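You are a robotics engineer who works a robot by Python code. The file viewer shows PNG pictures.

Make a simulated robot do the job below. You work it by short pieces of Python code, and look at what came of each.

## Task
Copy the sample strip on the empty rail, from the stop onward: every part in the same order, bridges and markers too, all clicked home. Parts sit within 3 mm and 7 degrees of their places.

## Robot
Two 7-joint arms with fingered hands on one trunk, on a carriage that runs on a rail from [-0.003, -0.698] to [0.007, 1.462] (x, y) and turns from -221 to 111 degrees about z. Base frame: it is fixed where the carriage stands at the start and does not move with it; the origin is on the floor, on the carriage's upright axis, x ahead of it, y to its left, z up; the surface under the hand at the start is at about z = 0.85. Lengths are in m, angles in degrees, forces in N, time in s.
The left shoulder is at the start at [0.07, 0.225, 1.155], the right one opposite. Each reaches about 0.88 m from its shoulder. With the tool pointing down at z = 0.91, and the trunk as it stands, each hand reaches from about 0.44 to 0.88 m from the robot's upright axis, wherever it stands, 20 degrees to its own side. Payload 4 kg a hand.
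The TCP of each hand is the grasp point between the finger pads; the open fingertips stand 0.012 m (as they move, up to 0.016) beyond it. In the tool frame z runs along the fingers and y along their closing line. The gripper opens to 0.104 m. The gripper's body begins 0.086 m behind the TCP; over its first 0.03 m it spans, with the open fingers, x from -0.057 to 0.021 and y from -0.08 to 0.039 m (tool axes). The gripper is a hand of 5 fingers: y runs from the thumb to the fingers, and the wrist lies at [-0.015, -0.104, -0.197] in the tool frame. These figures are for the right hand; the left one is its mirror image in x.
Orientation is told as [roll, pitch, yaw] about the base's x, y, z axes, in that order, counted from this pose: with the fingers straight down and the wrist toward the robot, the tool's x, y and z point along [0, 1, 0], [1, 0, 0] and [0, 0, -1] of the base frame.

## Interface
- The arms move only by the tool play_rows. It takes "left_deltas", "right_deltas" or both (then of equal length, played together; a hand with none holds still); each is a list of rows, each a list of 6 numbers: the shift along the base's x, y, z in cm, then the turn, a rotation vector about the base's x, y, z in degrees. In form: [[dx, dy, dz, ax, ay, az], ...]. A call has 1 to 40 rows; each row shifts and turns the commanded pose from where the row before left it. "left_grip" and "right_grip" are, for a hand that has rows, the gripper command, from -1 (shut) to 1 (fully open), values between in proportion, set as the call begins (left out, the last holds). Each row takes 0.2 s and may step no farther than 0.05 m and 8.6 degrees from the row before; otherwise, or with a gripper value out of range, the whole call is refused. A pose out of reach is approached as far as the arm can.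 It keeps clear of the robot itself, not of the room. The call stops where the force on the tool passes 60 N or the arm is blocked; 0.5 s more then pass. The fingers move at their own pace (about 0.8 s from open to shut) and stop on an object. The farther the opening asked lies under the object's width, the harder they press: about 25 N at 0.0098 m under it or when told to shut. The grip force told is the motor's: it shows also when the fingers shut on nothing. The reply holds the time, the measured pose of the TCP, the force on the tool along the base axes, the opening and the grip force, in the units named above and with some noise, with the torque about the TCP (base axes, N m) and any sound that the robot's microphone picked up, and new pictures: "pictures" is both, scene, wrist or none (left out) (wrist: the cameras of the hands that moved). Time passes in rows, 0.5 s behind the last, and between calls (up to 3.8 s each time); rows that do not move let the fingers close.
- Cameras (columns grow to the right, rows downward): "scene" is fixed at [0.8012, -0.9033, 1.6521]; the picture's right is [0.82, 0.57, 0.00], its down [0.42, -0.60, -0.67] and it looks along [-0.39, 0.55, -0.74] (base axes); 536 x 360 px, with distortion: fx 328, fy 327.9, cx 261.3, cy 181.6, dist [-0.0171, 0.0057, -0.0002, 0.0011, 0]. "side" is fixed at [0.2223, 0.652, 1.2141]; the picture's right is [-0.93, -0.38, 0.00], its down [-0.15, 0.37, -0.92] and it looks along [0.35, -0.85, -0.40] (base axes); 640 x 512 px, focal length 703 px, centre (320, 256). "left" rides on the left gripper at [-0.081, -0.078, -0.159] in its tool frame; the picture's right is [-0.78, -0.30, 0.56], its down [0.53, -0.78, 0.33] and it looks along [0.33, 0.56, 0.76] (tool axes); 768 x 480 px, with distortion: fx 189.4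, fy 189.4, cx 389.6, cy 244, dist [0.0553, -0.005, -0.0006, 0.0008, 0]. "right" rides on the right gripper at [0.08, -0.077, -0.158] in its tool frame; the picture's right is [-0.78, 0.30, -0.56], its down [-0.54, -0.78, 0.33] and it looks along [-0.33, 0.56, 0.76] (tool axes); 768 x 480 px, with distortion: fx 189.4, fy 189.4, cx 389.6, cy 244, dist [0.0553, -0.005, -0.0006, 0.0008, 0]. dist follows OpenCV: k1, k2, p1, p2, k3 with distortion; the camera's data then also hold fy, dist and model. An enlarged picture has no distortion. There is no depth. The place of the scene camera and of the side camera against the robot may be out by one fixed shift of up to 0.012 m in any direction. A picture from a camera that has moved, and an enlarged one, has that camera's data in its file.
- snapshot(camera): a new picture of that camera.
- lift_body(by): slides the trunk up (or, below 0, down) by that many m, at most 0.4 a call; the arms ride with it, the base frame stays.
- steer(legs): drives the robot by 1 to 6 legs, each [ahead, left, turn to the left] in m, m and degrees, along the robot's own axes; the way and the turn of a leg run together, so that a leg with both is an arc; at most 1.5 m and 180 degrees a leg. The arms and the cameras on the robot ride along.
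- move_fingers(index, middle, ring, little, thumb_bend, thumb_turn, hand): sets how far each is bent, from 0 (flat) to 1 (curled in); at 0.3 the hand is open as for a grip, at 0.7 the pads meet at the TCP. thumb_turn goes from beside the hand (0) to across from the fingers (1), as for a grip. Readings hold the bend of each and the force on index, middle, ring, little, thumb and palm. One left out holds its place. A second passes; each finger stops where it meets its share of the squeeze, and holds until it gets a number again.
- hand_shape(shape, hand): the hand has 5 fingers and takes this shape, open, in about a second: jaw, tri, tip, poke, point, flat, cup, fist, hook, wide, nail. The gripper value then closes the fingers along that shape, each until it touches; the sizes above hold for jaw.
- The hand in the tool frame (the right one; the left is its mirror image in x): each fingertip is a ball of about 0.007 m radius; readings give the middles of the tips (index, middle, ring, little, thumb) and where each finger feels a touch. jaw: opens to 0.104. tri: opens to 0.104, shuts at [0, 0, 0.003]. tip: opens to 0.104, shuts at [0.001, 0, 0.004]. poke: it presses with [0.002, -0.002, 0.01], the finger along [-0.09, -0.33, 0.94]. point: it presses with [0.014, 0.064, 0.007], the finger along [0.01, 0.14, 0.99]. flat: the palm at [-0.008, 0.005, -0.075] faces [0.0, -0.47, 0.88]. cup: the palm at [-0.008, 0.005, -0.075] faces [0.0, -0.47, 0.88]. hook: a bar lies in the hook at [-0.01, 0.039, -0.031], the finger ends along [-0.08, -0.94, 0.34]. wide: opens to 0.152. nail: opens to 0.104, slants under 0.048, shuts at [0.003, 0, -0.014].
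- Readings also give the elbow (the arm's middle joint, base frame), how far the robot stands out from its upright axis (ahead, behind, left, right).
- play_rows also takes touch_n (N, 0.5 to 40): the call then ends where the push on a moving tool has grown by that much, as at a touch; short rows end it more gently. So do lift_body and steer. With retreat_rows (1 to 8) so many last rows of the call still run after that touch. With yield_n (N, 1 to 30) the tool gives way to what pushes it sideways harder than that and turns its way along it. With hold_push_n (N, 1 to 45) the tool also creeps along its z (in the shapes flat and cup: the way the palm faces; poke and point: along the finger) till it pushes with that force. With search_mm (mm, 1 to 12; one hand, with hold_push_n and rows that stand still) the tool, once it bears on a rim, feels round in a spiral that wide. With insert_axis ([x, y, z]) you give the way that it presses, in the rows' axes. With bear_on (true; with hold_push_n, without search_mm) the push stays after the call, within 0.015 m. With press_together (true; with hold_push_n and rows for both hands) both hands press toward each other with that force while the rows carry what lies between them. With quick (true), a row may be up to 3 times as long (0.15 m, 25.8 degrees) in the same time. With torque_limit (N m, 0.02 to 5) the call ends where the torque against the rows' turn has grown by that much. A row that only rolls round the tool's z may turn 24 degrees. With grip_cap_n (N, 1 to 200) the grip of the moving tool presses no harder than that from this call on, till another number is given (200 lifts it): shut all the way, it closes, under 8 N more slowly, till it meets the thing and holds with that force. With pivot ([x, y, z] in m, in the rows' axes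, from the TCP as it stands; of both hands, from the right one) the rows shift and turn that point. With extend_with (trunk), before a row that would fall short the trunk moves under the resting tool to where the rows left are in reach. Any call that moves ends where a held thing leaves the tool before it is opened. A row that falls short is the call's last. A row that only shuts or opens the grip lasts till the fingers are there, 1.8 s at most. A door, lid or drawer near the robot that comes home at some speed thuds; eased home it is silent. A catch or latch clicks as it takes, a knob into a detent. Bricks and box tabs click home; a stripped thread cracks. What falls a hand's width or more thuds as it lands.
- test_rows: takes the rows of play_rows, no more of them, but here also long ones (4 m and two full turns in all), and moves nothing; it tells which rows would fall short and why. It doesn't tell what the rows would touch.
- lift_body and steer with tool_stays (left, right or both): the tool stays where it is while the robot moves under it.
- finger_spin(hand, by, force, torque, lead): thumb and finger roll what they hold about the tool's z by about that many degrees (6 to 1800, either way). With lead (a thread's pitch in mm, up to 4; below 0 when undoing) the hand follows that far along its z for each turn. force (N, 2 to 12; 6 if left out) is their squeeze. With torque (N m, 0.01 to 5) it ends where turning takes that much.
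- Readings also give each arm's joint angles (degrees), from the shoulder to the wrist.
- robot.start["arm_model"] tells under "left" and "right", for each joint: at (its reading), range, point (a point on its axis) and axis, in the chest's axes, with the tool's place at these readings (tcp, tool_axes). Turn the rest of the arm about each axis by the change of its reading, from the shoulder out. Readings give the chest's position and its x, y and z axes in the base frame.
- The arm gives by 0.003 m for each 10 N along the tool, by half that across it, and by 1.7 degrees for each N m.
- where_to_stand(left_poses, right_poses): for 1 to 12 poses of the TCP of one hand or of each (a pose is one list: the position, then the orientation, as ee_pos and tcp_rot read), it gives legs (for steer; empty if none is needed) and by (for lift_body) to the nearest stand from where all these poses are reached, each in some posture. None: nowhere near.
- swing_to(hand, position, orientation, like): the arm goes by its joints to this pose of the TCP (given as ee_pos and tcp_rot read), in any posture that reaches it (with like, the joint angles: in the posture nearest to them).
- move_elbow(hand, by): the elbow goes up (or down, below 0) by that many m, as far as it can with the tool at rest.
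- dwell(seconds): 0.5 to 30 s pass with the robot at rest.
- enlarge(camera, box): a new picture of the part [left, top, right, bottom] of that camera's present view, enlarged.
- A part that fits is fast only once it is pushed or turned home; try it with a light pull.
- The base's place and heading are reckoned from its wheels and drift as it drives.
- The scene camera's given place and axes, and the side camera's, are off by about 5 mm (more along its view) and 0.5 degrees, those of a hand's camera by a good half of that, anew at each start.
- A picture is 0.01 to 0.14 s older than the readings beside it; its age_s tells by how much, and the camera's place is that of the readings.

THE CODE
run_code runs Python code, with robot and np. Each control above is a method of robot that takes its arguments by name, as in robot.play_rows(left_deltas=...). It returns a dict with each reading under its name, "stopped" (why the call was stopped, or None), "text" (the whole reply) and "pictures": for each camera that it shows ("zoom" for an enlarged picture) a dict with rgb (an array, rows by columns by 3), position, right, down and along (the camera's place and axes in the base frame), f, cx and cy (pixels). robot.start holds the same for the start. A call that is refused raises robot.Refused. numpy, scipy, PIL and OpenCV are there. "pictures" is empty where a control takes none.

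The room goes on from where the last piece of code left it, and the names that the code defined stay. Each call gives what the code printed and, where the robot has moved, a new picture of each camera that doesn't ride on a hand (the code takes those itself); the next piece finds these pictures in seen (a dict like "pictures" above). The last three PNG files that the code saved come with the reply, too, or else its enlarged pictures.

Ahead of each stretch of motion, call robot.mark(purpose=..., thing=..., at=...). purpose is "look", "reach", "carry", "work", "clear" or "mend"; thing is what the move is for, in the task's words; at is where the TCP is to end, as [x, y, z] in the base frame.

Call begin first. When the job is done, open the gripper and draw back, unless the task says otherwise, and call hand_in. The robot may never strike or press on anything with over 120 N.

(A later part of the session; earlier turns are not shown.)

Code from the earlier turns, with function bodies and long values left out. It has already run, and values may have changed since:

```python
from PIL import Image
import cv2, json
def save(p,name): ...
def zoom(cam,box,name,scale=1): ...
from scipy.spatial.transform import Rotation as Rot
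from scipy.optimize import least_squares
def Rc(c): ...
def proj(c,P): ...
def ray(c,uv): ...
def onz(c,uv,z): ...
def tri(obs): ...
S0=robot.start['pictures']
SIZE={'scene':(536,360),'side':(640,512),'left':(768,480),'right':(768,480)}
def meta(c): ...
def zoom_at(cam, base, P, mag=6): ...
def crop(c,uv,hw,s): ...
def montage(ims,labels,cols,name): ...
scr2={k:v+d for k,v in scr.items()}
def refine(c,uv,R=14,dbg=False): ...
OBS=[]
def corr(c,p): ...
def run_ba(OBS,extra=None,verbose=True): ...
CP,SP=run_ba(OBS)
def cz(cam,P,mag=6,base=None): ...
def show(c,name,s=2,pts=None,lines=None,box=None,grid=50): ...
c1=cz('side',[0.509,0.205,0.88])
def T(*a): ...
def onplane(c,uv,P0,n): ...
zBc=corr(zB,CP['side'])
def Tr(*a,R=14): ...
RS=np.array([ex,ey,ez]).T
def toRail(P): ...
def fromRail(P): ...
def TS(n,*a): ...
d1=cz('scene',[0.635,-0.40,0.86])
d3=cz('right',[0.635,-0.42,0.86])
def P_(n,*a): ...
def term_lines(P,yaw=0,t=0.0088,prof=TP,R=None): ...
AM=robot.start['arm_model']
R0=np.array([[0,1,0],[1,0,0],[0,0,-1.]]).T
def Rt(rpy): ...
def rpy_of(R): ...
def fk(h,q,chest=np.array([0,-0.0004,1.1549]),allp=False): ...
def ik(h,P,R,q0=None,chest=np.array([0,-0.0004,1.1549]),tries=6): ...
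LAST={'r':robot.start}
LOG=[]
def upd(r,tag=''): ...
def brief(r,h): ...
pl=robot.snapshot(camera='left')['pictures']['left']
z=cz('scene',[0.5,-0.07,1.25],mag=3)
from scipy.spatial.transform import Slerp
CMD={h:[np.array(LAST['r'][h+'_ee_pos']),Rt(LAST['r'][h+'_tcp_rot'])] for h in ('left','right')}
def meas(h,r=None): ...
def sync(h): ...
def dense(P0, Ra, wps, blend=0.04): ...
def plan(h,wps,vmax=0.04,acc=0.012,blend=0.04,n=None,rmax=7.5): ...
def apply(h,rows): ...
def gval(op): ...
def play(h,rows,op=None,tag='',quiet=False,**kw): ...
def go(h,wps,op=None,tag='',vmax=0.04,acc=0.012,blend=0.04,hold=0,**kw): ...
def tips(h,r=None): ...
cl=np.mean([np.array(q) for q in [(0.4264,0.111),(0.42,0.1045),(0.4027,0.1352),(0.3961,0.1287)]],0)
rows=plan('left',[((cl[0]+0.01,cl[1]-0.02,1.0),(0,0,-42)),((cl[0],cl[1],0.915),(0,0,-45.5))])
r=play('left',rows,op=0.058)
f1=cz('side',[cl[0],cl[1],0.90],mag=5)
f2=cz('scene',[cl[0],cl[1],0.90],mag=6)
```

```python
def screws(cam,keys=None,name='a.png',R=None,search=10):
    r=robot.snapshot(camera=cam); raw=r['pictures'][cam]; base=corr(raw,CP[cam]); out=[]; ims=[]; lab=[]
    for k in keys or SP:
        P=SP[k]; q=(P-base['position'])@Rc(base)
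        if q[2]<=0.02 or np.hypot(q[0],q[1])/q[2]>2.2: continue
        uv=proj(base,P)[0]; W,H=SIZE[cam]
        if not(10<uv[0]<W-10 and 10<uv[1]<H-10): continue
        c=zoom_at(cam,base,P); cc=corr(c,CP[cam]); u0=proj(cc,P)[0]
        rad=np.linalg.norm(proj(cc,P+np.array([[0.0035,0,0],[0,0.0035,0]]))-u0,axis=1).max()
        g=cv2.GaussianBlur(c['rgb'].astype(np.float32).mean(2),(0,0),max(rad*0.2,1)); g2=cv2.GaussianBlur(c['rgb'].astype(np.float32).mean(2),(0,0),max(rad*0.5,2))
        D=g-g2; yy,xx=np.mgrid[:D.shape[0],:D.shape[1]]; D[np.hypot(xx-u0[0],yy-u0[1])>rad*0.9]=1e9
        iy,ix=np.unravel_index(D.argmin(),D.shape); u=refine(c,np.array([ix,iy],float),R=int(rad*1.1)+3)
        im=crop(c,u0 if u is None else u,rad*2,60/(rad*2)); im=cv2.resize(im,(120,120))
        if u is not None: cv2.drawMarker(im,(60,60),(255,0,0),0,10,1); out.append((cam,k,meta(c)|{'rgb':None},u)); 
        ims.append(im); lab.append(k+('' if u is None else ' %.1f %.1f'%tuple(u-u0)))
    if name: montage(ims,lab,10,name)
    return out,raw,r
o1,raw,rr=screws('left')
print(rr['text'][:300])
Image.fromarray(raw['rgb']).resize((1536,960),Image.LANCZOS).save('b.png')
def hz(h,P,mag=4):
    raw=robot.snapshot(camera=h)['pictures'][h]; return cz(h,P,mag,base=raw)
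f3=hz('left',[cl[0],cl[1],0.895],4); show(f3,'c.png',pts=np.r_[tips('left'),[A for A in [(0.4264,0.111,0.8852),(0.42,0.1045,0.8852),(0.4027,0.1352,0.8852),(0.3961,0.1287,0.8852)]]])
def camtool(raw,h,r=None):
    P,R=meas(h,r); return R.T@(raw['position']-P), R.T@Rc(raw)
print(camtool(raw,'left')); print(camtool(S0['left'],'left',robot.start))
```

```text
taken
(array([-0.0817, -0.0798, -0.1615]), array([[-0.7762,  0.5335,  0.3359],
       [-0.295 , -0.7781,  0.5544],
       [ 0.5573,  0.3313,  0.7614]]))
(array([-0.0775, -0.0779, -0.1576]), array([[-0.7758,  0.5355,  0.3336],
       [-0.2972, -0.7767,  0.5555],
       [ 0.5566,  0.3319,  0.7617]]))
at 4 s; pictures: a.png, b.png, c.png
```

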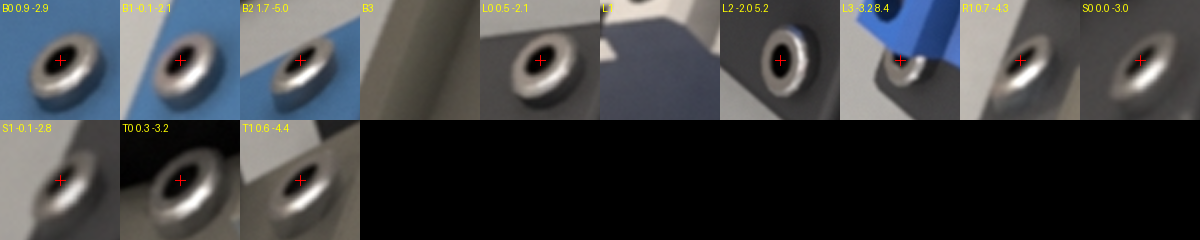

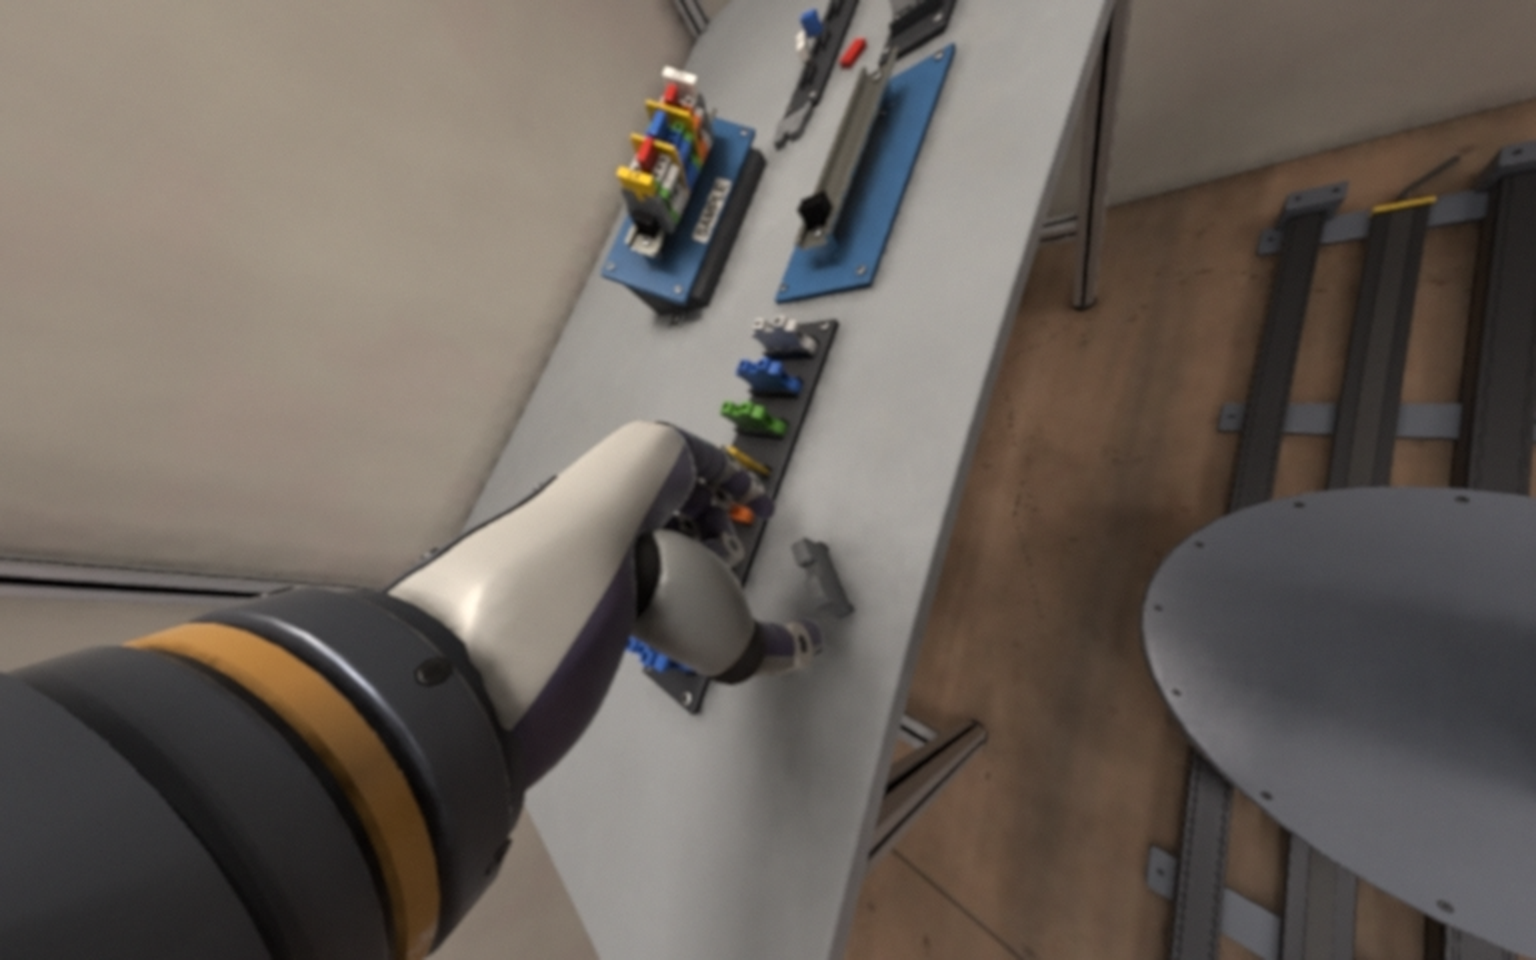

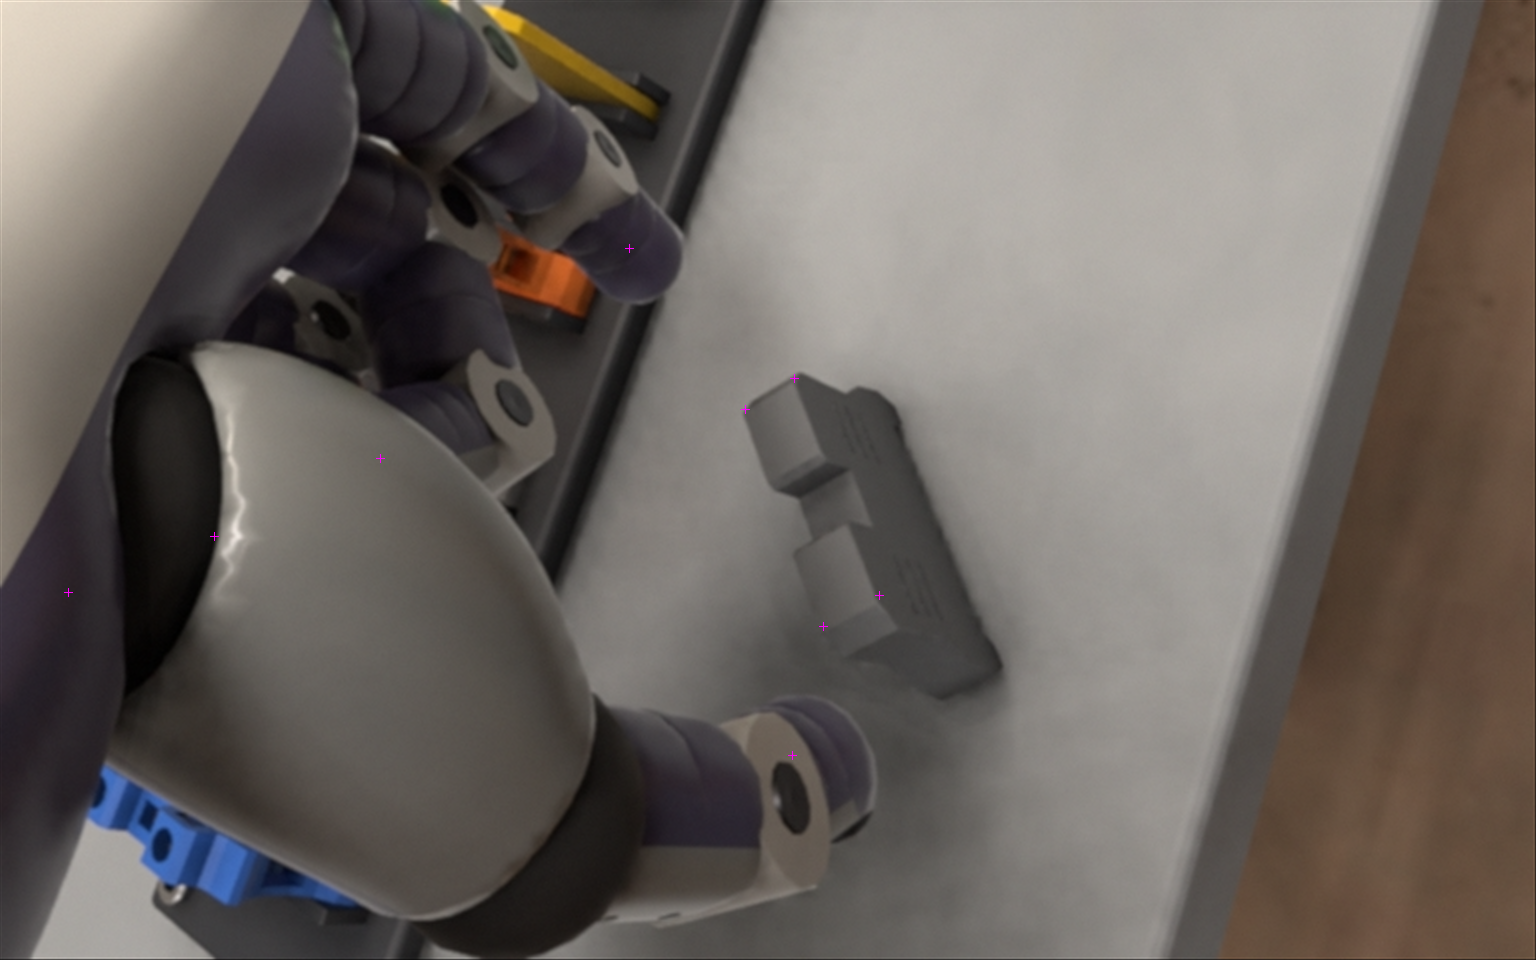

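```python
scr2.update({k:v.copy() for k,v in SP.items()})
good=[o for o in o1 if o[1] in ('B0','B1','B2','L0','L2','T0','T1')]
CPt,SPt=run_ba(OBS+good)
print(robot.start['left_joint angles'],LAST['r']['left_joint angles'],LAST['r']['chest position'],LAST['r']['chest axes'])
for r_,raw_ in ((robot.start,S0['left']),(LAST['r'],raw)):
    P,R=fk('left',r_['left_joint angles'],np.array(r_['chest position'])); print('fk',P,rpy_of(R),'read',r_['left_ee_pos'],r_['left_tcp_rot'],R.T@(raw_['position']-P))
```

```text
cost 8.90563784412963
scene [8.6548 3.6198 3.7418] [-0.103  -0.0176  0.0679]
side [-2.6001 11.2837  2.285 ] [-0.0891 -0.1986 -0.0119]
left [ 2.2924 -2.3564  1.5954] [-0.1135 -0.0396 -0.3555]
right [-3.1736 -4.4454 -8.009 ] [ 0.0482 -0.0053  0.3162]
B0 [ 0.4702 -0.113   0.8624]
B1 [ 0.5497 -0.113   0.8624]
B2 [ 0.4702 -0.3198  0.8624]
B3 [ 0.5497 -0.3198  0.8624]
L0 [ 0.4861 -0.0653  0.8624]
L1 [ 0.5338 -0.0652  0.8624]
L2 [0.4861 0.2294 0.8624]
L3 [0.5339 0.2293 0.8624]
R0 [ 0.4861 -0.3705  0.8624]
R1 [ 0.5338 -0.3705  0.8624]
R2 [ 0.4861 -0.6289  0.8624]
R3 [ 0.5339 -0.629   0.8624]
S0 [ 0.6223 -0.3734  0.8624]
S1 [ 0.6561 -0.3734  0.8624]
S2 [ 0.6222 -0.6258  0.8624]
S3 [ 0.6561 -0.6258  0.8624]
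T0 [ 0.51   -0.1389  0.8838]
T1 [ 0.51   -0.294   0.8838]
[-0.  -0.  -0.1 -0.  -0.1 -0.1  0.2  0.   0.   0.1  0.2  0.   0.   0.   0.1  0.   0.   0.  -0.  -0.  -0.4  0.2 -0.1 -0.1  0.1 -0.1 -0.1 -0.   0.1
  0.2 -0.1  0.  -0.  -0.1  0.1  0.   0.   0.  -0.   0.   0.1 -0.1  0.   0.  -0.1 -0.  -0.  -0.1 -0.1  0.  -0.1 -0.   0.   0.1 -0.  -0.1 -0.   0.
 -0.   0.2  0.   0.  -0.  -0.1  0.  -0.  -0.1 -0.1  0.2  0.2 -0.1 -0.1 -0.1 -0.1  0.  -0.  -0.   0.  -0.   0.   0.1 -0.1  0.1 -0.1 -0.2  0.  -0.2
  0.1  0.1 -0.   0.2 -0.  -0.   0.1  0.  -0.  -0.1  0.1  0.  -0.1  0.   0.  -0.  -0.  -0.   0.1  0.  -0.1  0.  -0.1 -0.   0.2 -0.   0.  -0.  -0.1
 -0.1  0.2  0.  -0.3 -0.   0.1  0.2 -0.2]
[100.8, 0.2, -59.8, 86.9, 59.1, -115.2, 72.4] [66.5, 59.5, -73.7, 136.1, 60.1, -63.3, 32.3] [0.0004, -0.0014, 1.1542] [[1.0, 0.0, -0.0001], [0.0, 1.0, 0.0], [0.0001, 0.0, 1.0]]
fk [ 0.514  -0.0815  1.1957] [ 0.0432  0.0372 -0.0397] read [0.5141, -0.0821, 1.1971] [0.0, 0.0, 0.1] [-0.0781 -0.0777 -0.159 ]
fk [0.4127 0.1196 0.9133] [ -0.0834   0.049  -45.7277] read [0.4128, 0.1215, 0.9128] [-0.1, 0.0, -45.8] [-0.0802 -0.0813 -0.1609]
at 4 s; pictures: none, as the robot has not moved
```

```python
def pnp(obs,cam,prior=None,verbose=True):
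    p0=CP[cam] if prior is None else prior
    def res(p):
        r=[(proj(corr(c,p),SP[k])[0]-u)/0.3 for _,k,c,u in obs]
        return np.r_[np.ravel(r),(p[:3]-p0[:3])/0.002,(p[3:]-p0[3:])/np.radians(0.15)]
    s=least_squares(res,p0,x_scale=0.001,loss='soft_l1',f_scale=2)
    if verbose: print('pnp',cam,((s.x-CP[cam])[:3]*1000).round(2),np.degrees((s.x-CP[cam])[3:]).round(3),'res',(s.fun[:-6]*0.3).round(1))
    return s.x
pL=pnp(good,'left')
def ball(c,P,r):
    d=P-c['position']; d/=np.linalg.norm(d); a=np.cross(d,[0,0,1.]); a/=np.linalg.norm(a); b=np.cross(d,a); t=np.linspace(0,2*np.pi,40)
    return P+r*(np.outer(np.cos(t),a)+np.outer(np.sin(t),b))
def hz(h,P,mag=4,p=None):
    raw=robot.snapshot(camera=h)['pictures'][h]; p=CP[h] if p is None else p
    return corr(zoom_at(h,corr(raw,p),P,mag),p)
def around(c,P,hw,hh=None):
    u=proj(c,P)[0]; hh=hh or hw; return (u[0]-hw,u[1]-hh,u[0]+hw,u[1]+hh)
tp=tips('left'); g1=hz('left',tp[[0,4]].mean(0),5,pL); g2=cz('scene',tp[[0,4]].mean(0))
ims=[]
for c,hw in ((g1,60),(g2,24)):
    for i,rad in ((0,0.007),(4,0.0075)):
        ims.append(cv2.resize(show(c,None,s=200/hw,box=around(c,tp[i],hw),lines=[ball(c,tp[i],rad)],pts=[tp[i]]),(400,400)))
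montage(ims,['i','t','i','t'],4,'a.png')
print(camtool(corr(raw,pL),'left'),camtool(corr(S0['left'],CP['left']),'left',robot.start))
```

```text
pnp left [0.11 0.18 1.78] [ 0.062 -0.018  0.017] res [ 0.1 -0.1 -0.   0.1 -0.2  0.1  0.   0.1 -0.  -0.  -0.1  0.   0.2 -0.1]
(array([-0.0858, -0.078 , -0.1579]), array([[-0.7789,  0.529 ,  0.3367],
       [-0.2903, -0.7801,  0.5541],
       [ 0.5559,  0.3339,  0.7613]])) (array([-0.0821, -0.077 , -0.1555]), array([[-0.7788,  0.5303,  0.3348],
       [-0.2924, -0.7793,  0.5543],
       [ 0.5549,  0.3339,  0.7621]]))
at 4 s; pictures: a.png
```

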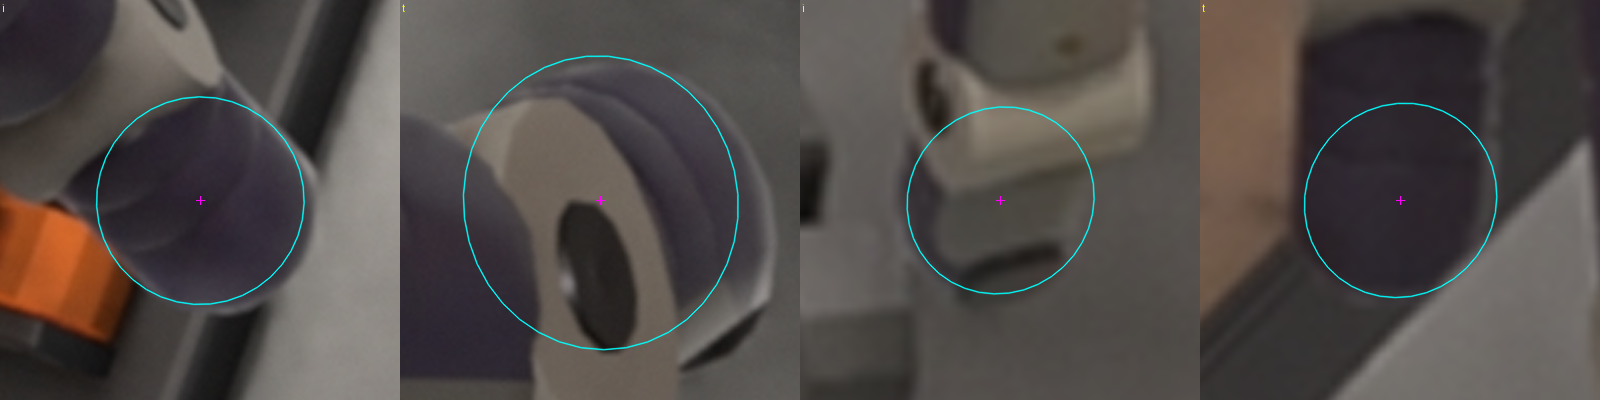

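```python
ds=[]
for i,a,b in ((0,(213,210),(196,210)),(4,(235,212),(193,205))):
    u1=proj(g1,tp[i])[0]+(np.array(a)-200)/(200/60); u2=proj(g2,tp[i])[0]+(np.array(b)-200)/(200/24)
    P=tri([(g1,u1),(g2,u2)]); print(i,(P-tp[i])*1000,proj(g1,P)-u1,proj(g2,P)-u2); ds.append(P-tp[i])
dl=np.mean(ds,0); P,R=meas('left'); Ptrue=P+dl; cc=corr(raw,pL)
MOUNT={'left':(R.T@(cc['position']-Ptrue),R.T@Rc(cc))}; print(Ptrue,Ptrue-CMD['left'][0],MOUNT)
```

```text
0 [-0.2993  0.2974 -1.2226] [[-0.1871  0.1047]] [[-0.0372  0.0056]]
4 [-1.0831  0.3207 -1.3099] [[-2.6799  0.8541]] [[-0.6908  0.3308]]
[0.4121 0.1218 0.9115] [ 0.0008  0.002  -0.0035] {'left': (array([-0.0855, -0.0773, -0.1592]), array([[-0.7789,  0.529 ,  0.3367],
       [-0.2903, -0.7801,  0.5541],
       [ 0.5559,  0.3339,  0.7613]]))}
at 4 s; pictures: none, as the robot has not moved
```

```python
OFF={'left':Ptrue-CMD['left'][0]}
r=go('left',[(np.array([cl[0],cl[1],0.8735])-OFF['left'],(0,0,-45.3))],vmax=0.02,acc=0.006)
CLP=np.array([(-23.0,0),(-24,5.5),(-22.5,13),(-20,18.5),(-19.6,33),(-17,36),(-5.2,36),(-4.3,35),(-4.3,29)]); CLP=np.r_[CLP,CLP[::-1]*[-1,1],[(17.6,0),(17.6,4.2),(-17.6,4.2),(-17.6,0),(-23,0)]]/1000
def toolpose(h,p=None):
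    raw=robot.snapshot(camera=h)['pictures'][h]; c=corr(raw,CP[h] if p is None else p); R=Rc(c)@MOUNT[h][1].T
    return c['position']-R@MOUNT[h][0],R
P,R=toolpose('left',pL); print(P,rpy_of(R)); tp=np.array(r['left_fingertips'])@R.T+P; print(tp[[0,4]])
L=term_lines([cl[0],cl[1],0.8493],-45.5,0.0093,CLP)+[ball(g1,tp[0],0.007),ball(g1,tp[4],0.0075)]
g1=hz('left',[cl[0],cl[1],0.87],4,pL); show(g1,'a.png',s=1.5,lines=L)
g2=cz('scene',[cl[0],cl[1],0.87]); show(g2,'b.png',s=5,box=around(g2,[cl[0],cl[1],0.88],90),lines=L[:2]+[ball(g2,tp[0],0.007),ball(g2,tp[4],0.0075)])
```

```text
t 5.4 stopped None | ee_pos=[0.4108, 0.1191, 0.8759] tcp_rot=[-0.1, 0.0, -45.2] ft_force=[-0.1, -0.3, 0.0] torque=[0.02, 0.01, 0.01] opening=0.0556 gripper_force=0.1 finger forces=[0.0, 0.1, 0.0, 0.1, 0.0, 0.0] joint angles=[61.3, 58.9, -76.2, 135.0, 52.6, -60.3, 33.5]
   > left joints allow a turn about the tool's z of: [210.0, -120.0]
   cmd [0.4105 0.1179 0.877 ] [  0.    0.  -45.3]
[0.411  0.1211 0.8725] [ -0.1131  -0.0298 -45.321 ]
[[0.4362 0.0955 0.8687]
 [0.3852 0.1469 0.8695]]
at 5 s; pictures: scene, side, a.png, b.png
```

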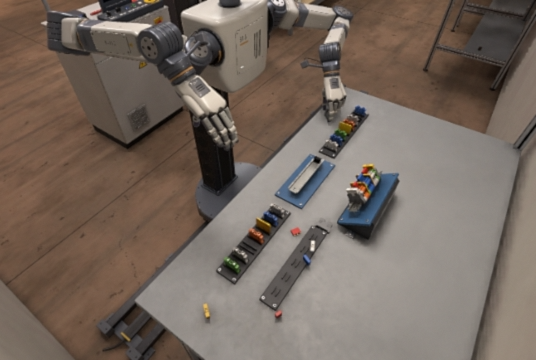

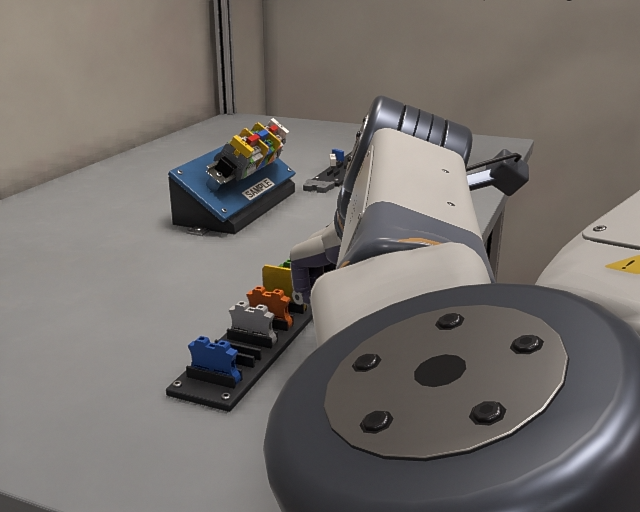

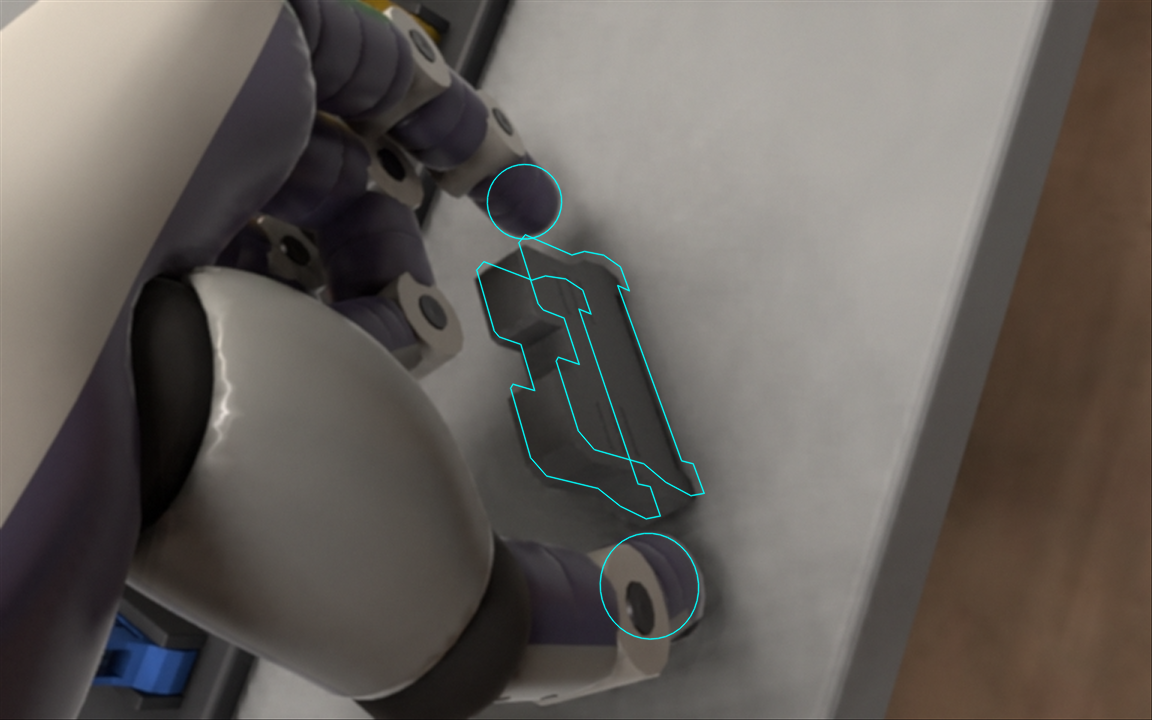

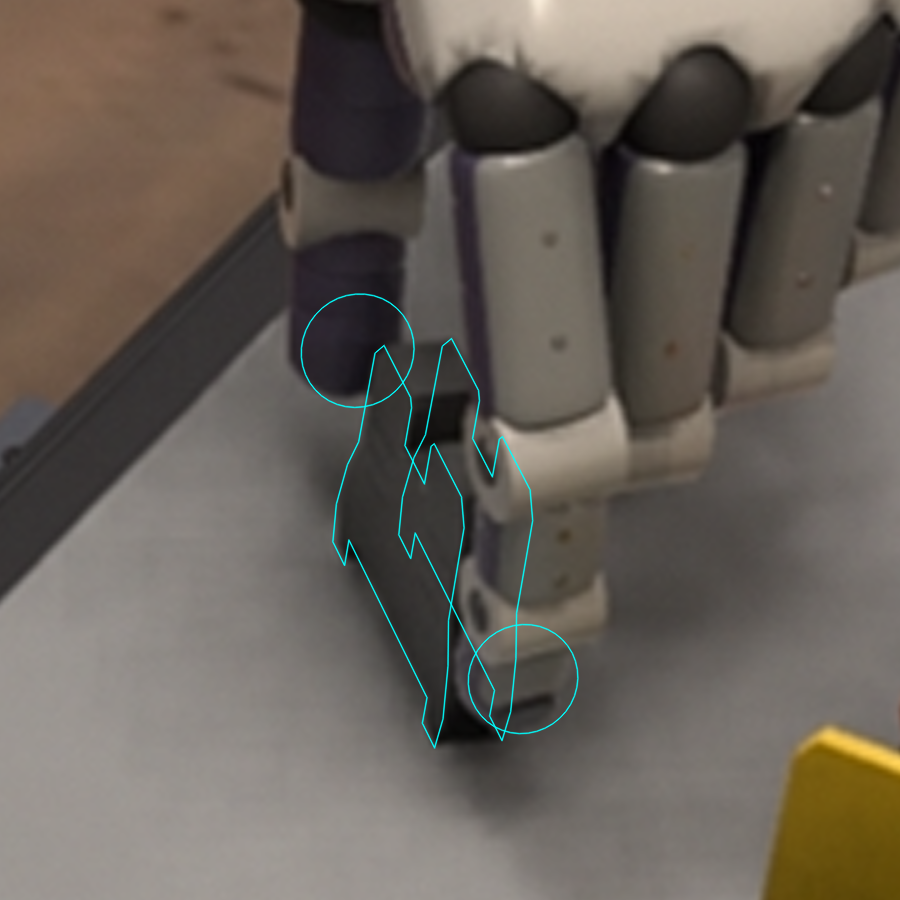

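```python
r=play('left',np.zeros((1,6)),op=0,grip_cap_n=14)
print(r['text'])
```

```text
t 7.2 stopped None | ee_pos=[0.4111, 0.1189, 0.8761] tcp_rot=[-0.1, 0.0, -45.2] ft_force=[-0.7, 0.9, -1.0] torque=[0.01, 0.0, 0.0] opening=0.0352 gripper_force=14.0 finger forces=[13.1, 0.1, 0.0, 0.0, 12.9, 0.0] joint angles=[61.3, 58.8, -76.2, 135.0, 52.6, -60.4, 33.5]
   > left joints allow a turn about the tool's z of: [210.0, -120.0]
   cmd [0.4105 0.1179 0.877 ] [  0.    0.  -45.3]
time: 7.2
left_ee_pos: [0.4111, 0.1189, 0.8761]
left_tcp_rot: [-0.1, 0.0, -45.2]
left_ft_force: [-0.7, 0.9, -1.0]
left_mean force: [-0.15, -0.06, 0.14]
left_torque: [0.01, 0.0, 0.0]
left_opening: 0.0352
left_gripper_force: 14.0
left_shape: tip
left_bend: [0.57, 0.96, 0.98, 1.0, 0.56, 1.0]
left_finger forces: [13.1, 0.1, 0.0, 0.0, 12.9, 0.0]
left_fingertips: [[-0.0002, 0.0239, 0.0045], [0.0098, -0.0028, -0.0528], [0.0248, -0.0071, -0.06], [0.0365, -0.007, -0.0678], [0.0, -0.025, 0.0033]]
left_touch: [[-0.0014, 0.0204, 0.0037], -, -, -, [-0.0002, -0.0195, 0.0028]]
left_joint angles: [61.3, 58.8, -76.2, 135.0, 52.6, -60.4, 33.5]
left_elbow: [0.2397, 0.506, 1.0677]
right_ee_pos: [0.3593, -0.4627, 1.1477]
right_tcp_rot: [0.0, 0.0, 0.0]
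right_ft_force: [0.3, -0.7, 0.5]
right_mean force: [-0.2, 0.12, 0.0]
right_torque: [0.01, 0.01, 0.01]
right_opening: 0.1033
right_gripper_force: 0.0
right_shape: jaw
right_bend: [0.3, 0.3, 0.3, 0.3, 0.3, 0.97]
right_finger forces: [0.0, 0.0, 0.0, 0.1, 0.0, 0.1]
right_fingertips: [[0.006, 0.0578, 0.003], [-0.0107, 0.059, 0.0044], [-0.0279, 0.0588, -0.0002], [-0.043, 0.0575, -0.019], [0.0008, -0.059, 0.0026]]
right_joint angles: [47.6, 126.1, -30.3, 119.7, 116.3, -60.2, 9.4]
right_elbow: [-0.0587, -0.5037, 1.2965]
left joints allow a turn about the tool's z of: [210.0, -120.0]
trunk travel left (down, up): [-0.65, 0.29]
robot x, y, heading: [0.0036, -0.0002, -0.1]
stands out: [0.471, 0.228, 1.683, 0.918]
chest position: [0.0004, -0.0014, 1.1542]
chest axes: [[1.0, 0.0, 0.0], [0.0, 1.0, 0.0], [0.0, 0.0, 1.0]]
at 7 s; pictures: scene, side
```

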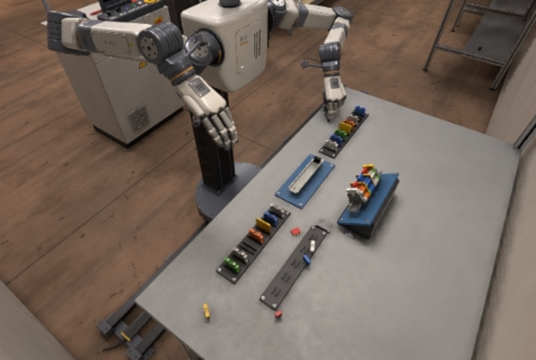

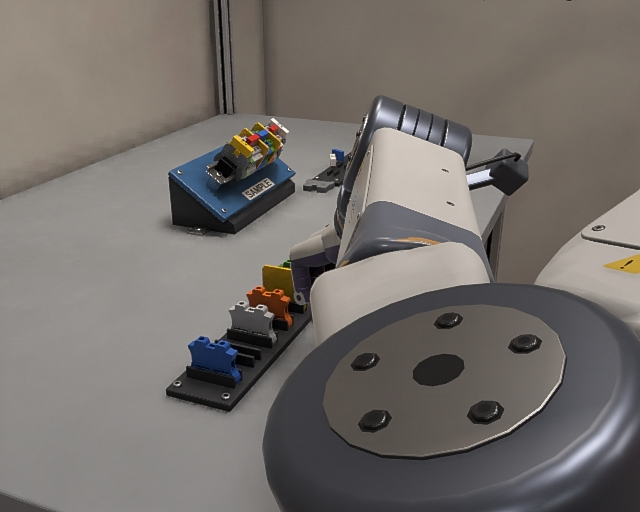

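```python
robot.mark(purpose='carry',thing='first end clamp',at=[0.509,-0.1625,0.9045])
o=OFF['left']
rows=plan('left',[(CMD['left'][0]+[0,0,0.075],None),(np.array([0.5091,-0.169,0.95])-o,(0,0,0)),(np.array([0.5091,-0.169,0.922])-o,(0,0,0))])
print(len(rows),robot.test_rows(left_deltas=rows.tolist())['text'])
r=play('left',rows)
o2,raw,_=screws('left',name='a.png')
P,R=toolpose('left'); print(P,rpy_of(R))
g1=hz('left',P,4); show(g1,'b.png',s=2)
g2=cz('scene',P); show(g2,'c.png',s=5,box=around(g2,P-[0,0,0.015],110))
```

```text
13 every row is in reach
left fingertips at the last pose, as now bent (base frame): [[0.533, -0.171, 0.92], [0.506, -0.161, 0.977], [0.502, -0.145, 0.985], [0.502, -0.134, 0.991], [0.484, -0.17, 0.921]]
t 10.3 stopped None | ee_pos=[0.5101, -0.1693, 0.9232] tcp_rot=[0.0, -0.1, 0.1] ft_force=[0.2, 0.6, 0.1] torque=[-0.03, -0.03, 0.0] opening=0.0352 gripper_force=14.1 finger forces=[13.0, 0.0, 0.1, 0.0, 13.0, 0.0] joint angles=[80.7, -6.8, -86.9, 86.6, 43.4, -94.7, 90.1]
   > left joints allow a turn about the tool's z of: [150.0, -40.0]
   cmd [ 0.5083 -0.171   0.9255] [0. 0. 0.]
[ 0.5095 -0.1682  0.9209] [-0.0106  0.0034  0.0216]
at 10 s; pictures: scene, side, a.png, b.png, c.png
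```

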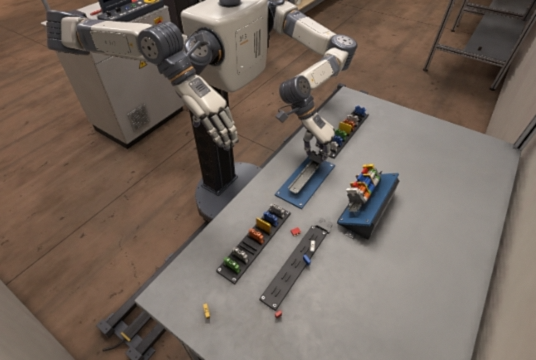

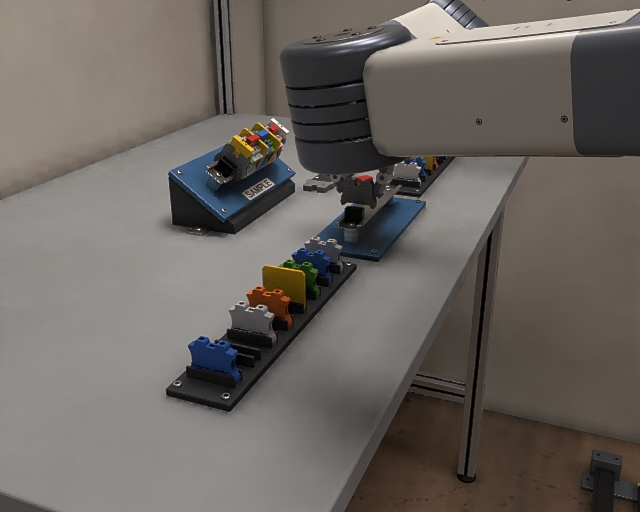

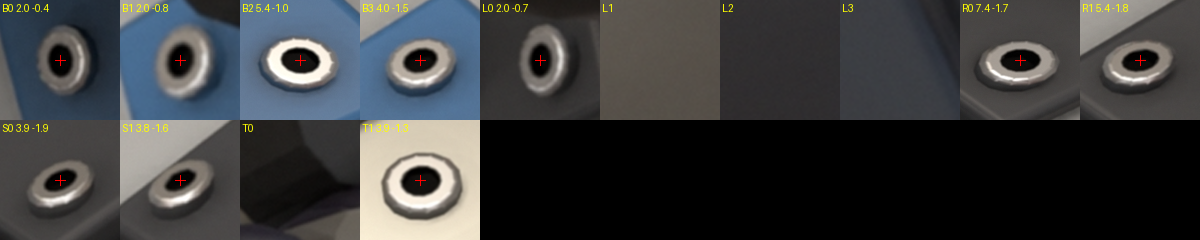

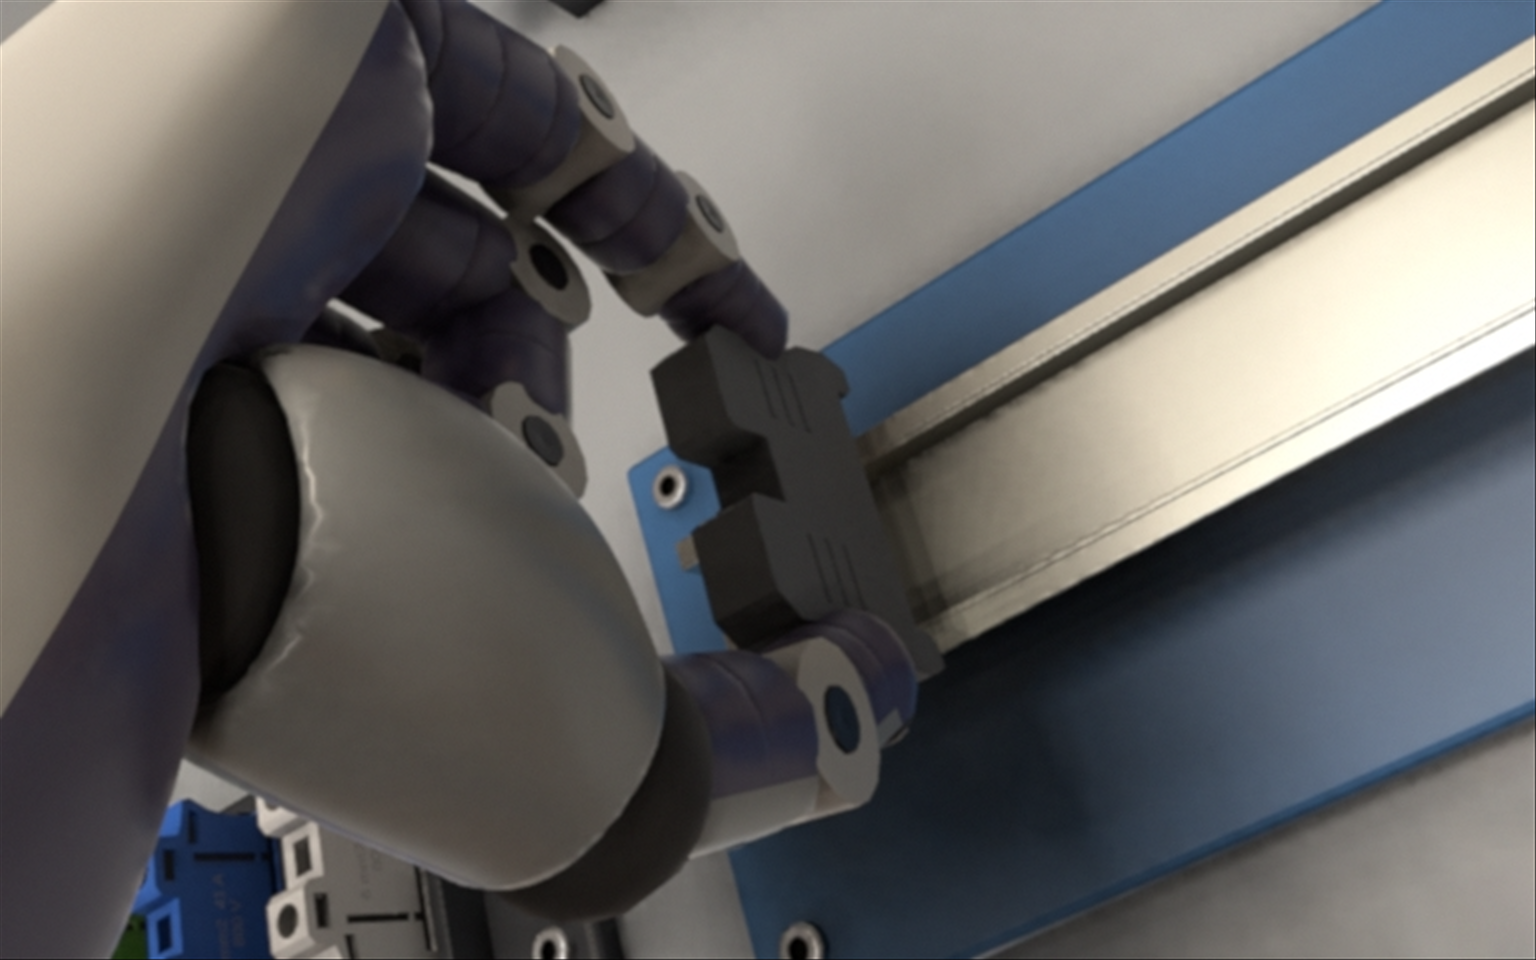

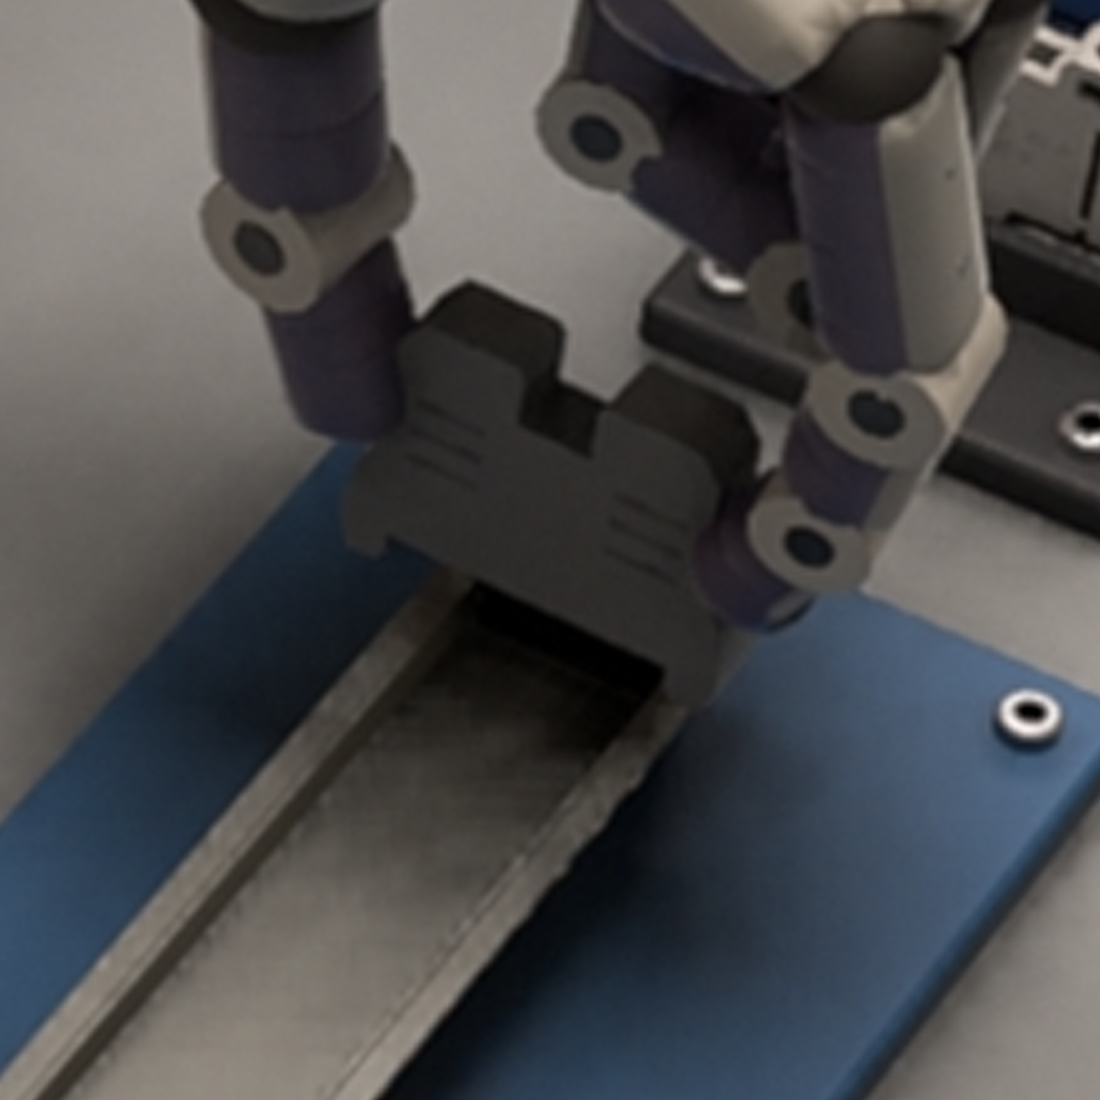

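```python
def rectify(c,O,ax,ay,w,h,res=0.00008):
    xs=np.arange(-w/2,w/2,res); ys=np.arange(h/2,-h/2,-res); X,Y=np.meshgrid(xs,ys)
    P=np.asarray(O)+X.reshape(-1,1)*np.asarray(ax)+Y.reshape(-1,1)*np.asarray(ay); uv=proj(c,P).astype(np.float32)
    im=cv2.remap(c['rgb'],uv[:,0].reshape(X.shape),uv[:,1].reshape(X.shape),cv2.INTER_CUBIC)
    return im
def gridim(im,w,h,res,step=0.005,gain=1.0):
    im=np.clip(im.astype(float)*gain,0,255).astype(np.uint8).copy()
    for x in np.arange(-np.floor(w/2/step)*step,w/2,step):
        for y in np.arange(-np.floor(h/2/step)*step,h/2,step):
            cv2.circle(im,(int(round((x+w/2)/res)),int(round((h/2-y)/res))),2 if abs(x)+abs(y)>1e-6 else 5,(255,0,0),-1)
    return im
O=[0.6437,-0.3487,0.8587]
a=gridim(rectify(d1,O,[1,0,0],[0,1,0],0.06,0.05),0.06,0.05,0.00008,gain=1.3); b=gridim(rectify(d3,O,[1,0,0],[0,1,0],0.06,0.05),0.06,0.05,0.00008,gain=1.3)
montage([a,b],['scene','right'],2,'a.png')
a=gridim(rectify(c1,[0.5095,0.2107,0.8773],[1,0,0],[0,0,1],0.06,0.05),0.06,0.05,0.00008,gain=2)
b=gridim(rectify(zBc,fromRail([0.5091,-0.1578,0.901]),RS[:,0],RS[:,2],0.06,0.05),0.06,0.05,0.00008,gain=2)
montage([a,b],['term','sample clamp'],2,'b.png')
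```

```text
at 10 s; pictures: a.png, b.png
```

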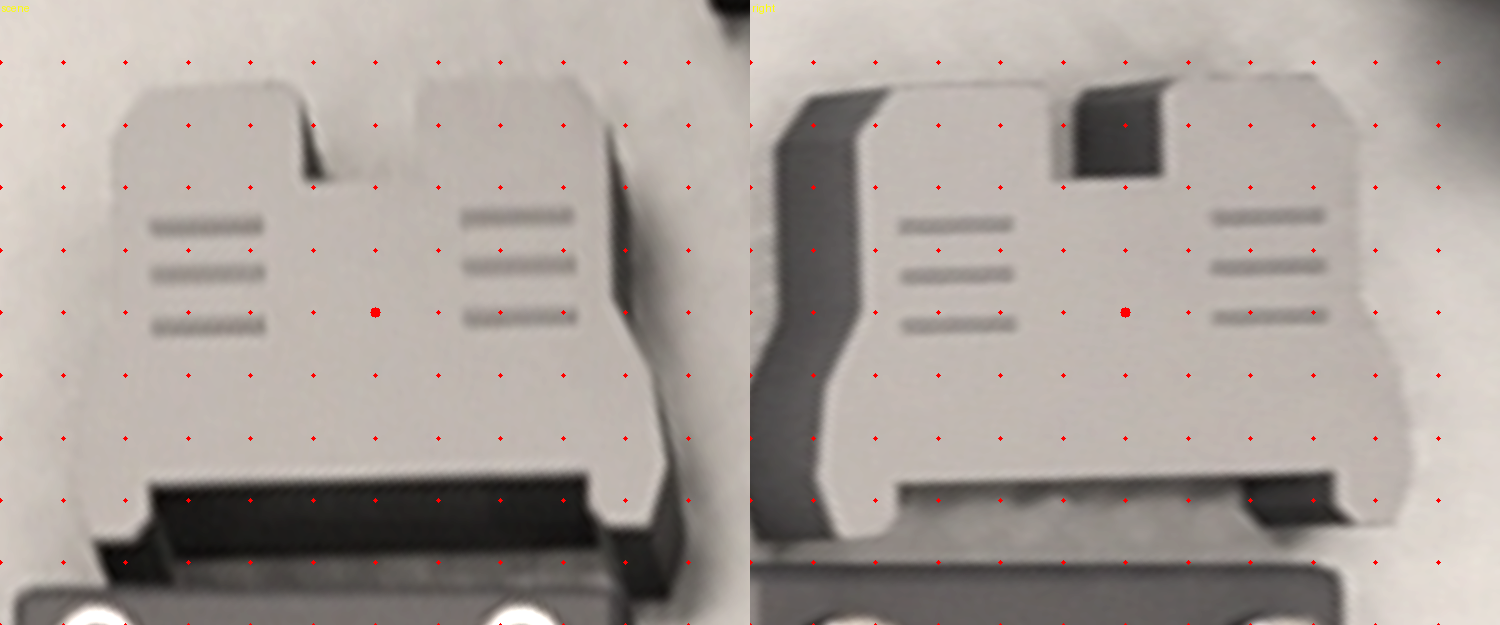

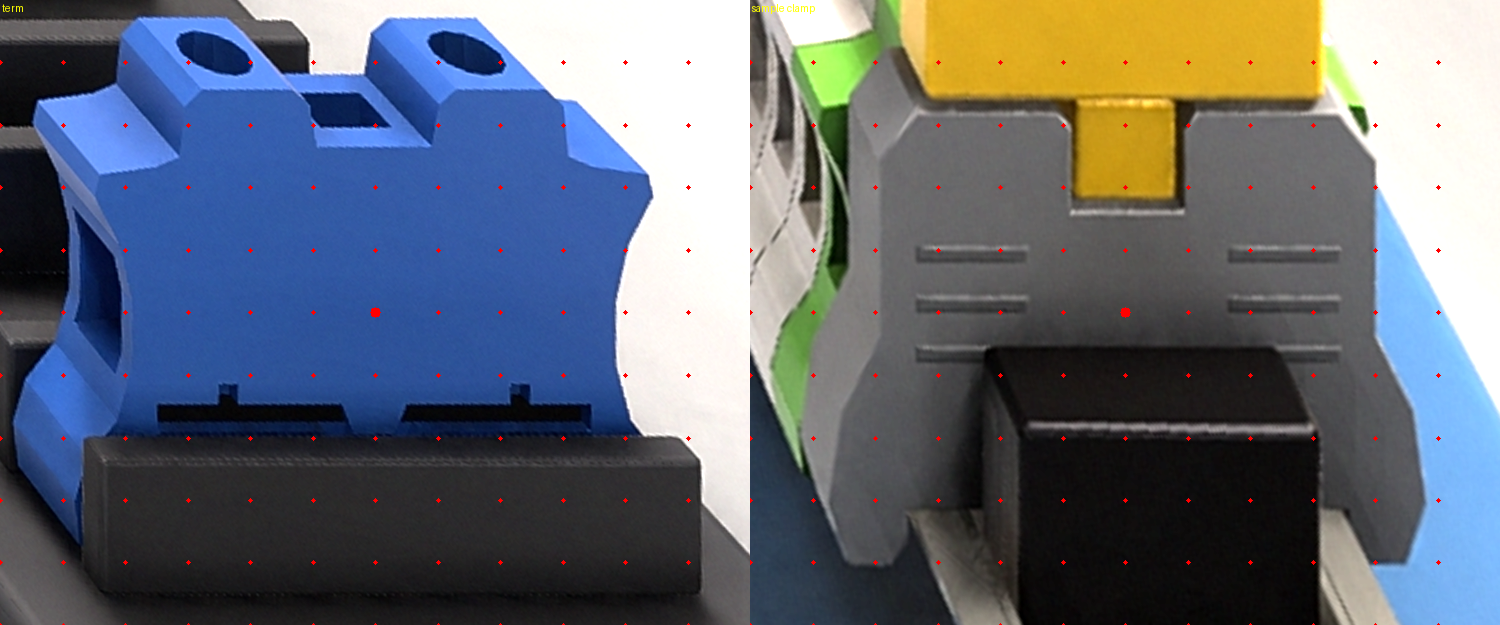

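```python
def sym(half):
    h=np.array(half,float); return np.r_[h,h[::-1]*[-1,1]]/1000   # counter-clockwise in (x,z), closed implicitly
FOOT=[(17.6,4.2),(17.6,1.8),(19,0),(22.5,0)]
MODELS={
 'clamp':(sym(FOOT+[(23.8,5.2),(23,12.2),(20,18.2),(19.8,32.5),(17,36),(5.6,36),(4.6,35),(4.6,28)]),0.0093),
 'term':(sym(FOOT+[(23.7,2),(23.6,6.3),(20.7,11.2),(19.5,15.3),(19.3,20.5),(20.3,25.5),(22.2,29.3),(21.9,31),(17.5,31.6),(15.5,32.4),(15.1,36.5),(14,37.7),(6.3,37.7),(5.1,36.5),(4.6,33.2)]),0.0088),
 'plate':(sym(FOOT+[(24,1.5),(24,42.3),(21,46.1)]),0.003),
 'marker':(sym([(4,0),(4,8),(16,8),(16,20.6)]),0.0085),
 'br3':(sym([(12.6,2.8),(12.6,20.6)]),0.0074),
 'br2':(sym([(8.1,2.8),(8.1,20.6)]),0.0074)}
from matplotlib.path import Path as MPath
```

```text
Traceback (most recent call last):
  File "code32", line 12, in <module>
    from matplotlib.path import Path as MPath
ModuleNotFoundError: No module named 'matplotlib'
at 10 s; pictures: none, as the robot has not moved
```

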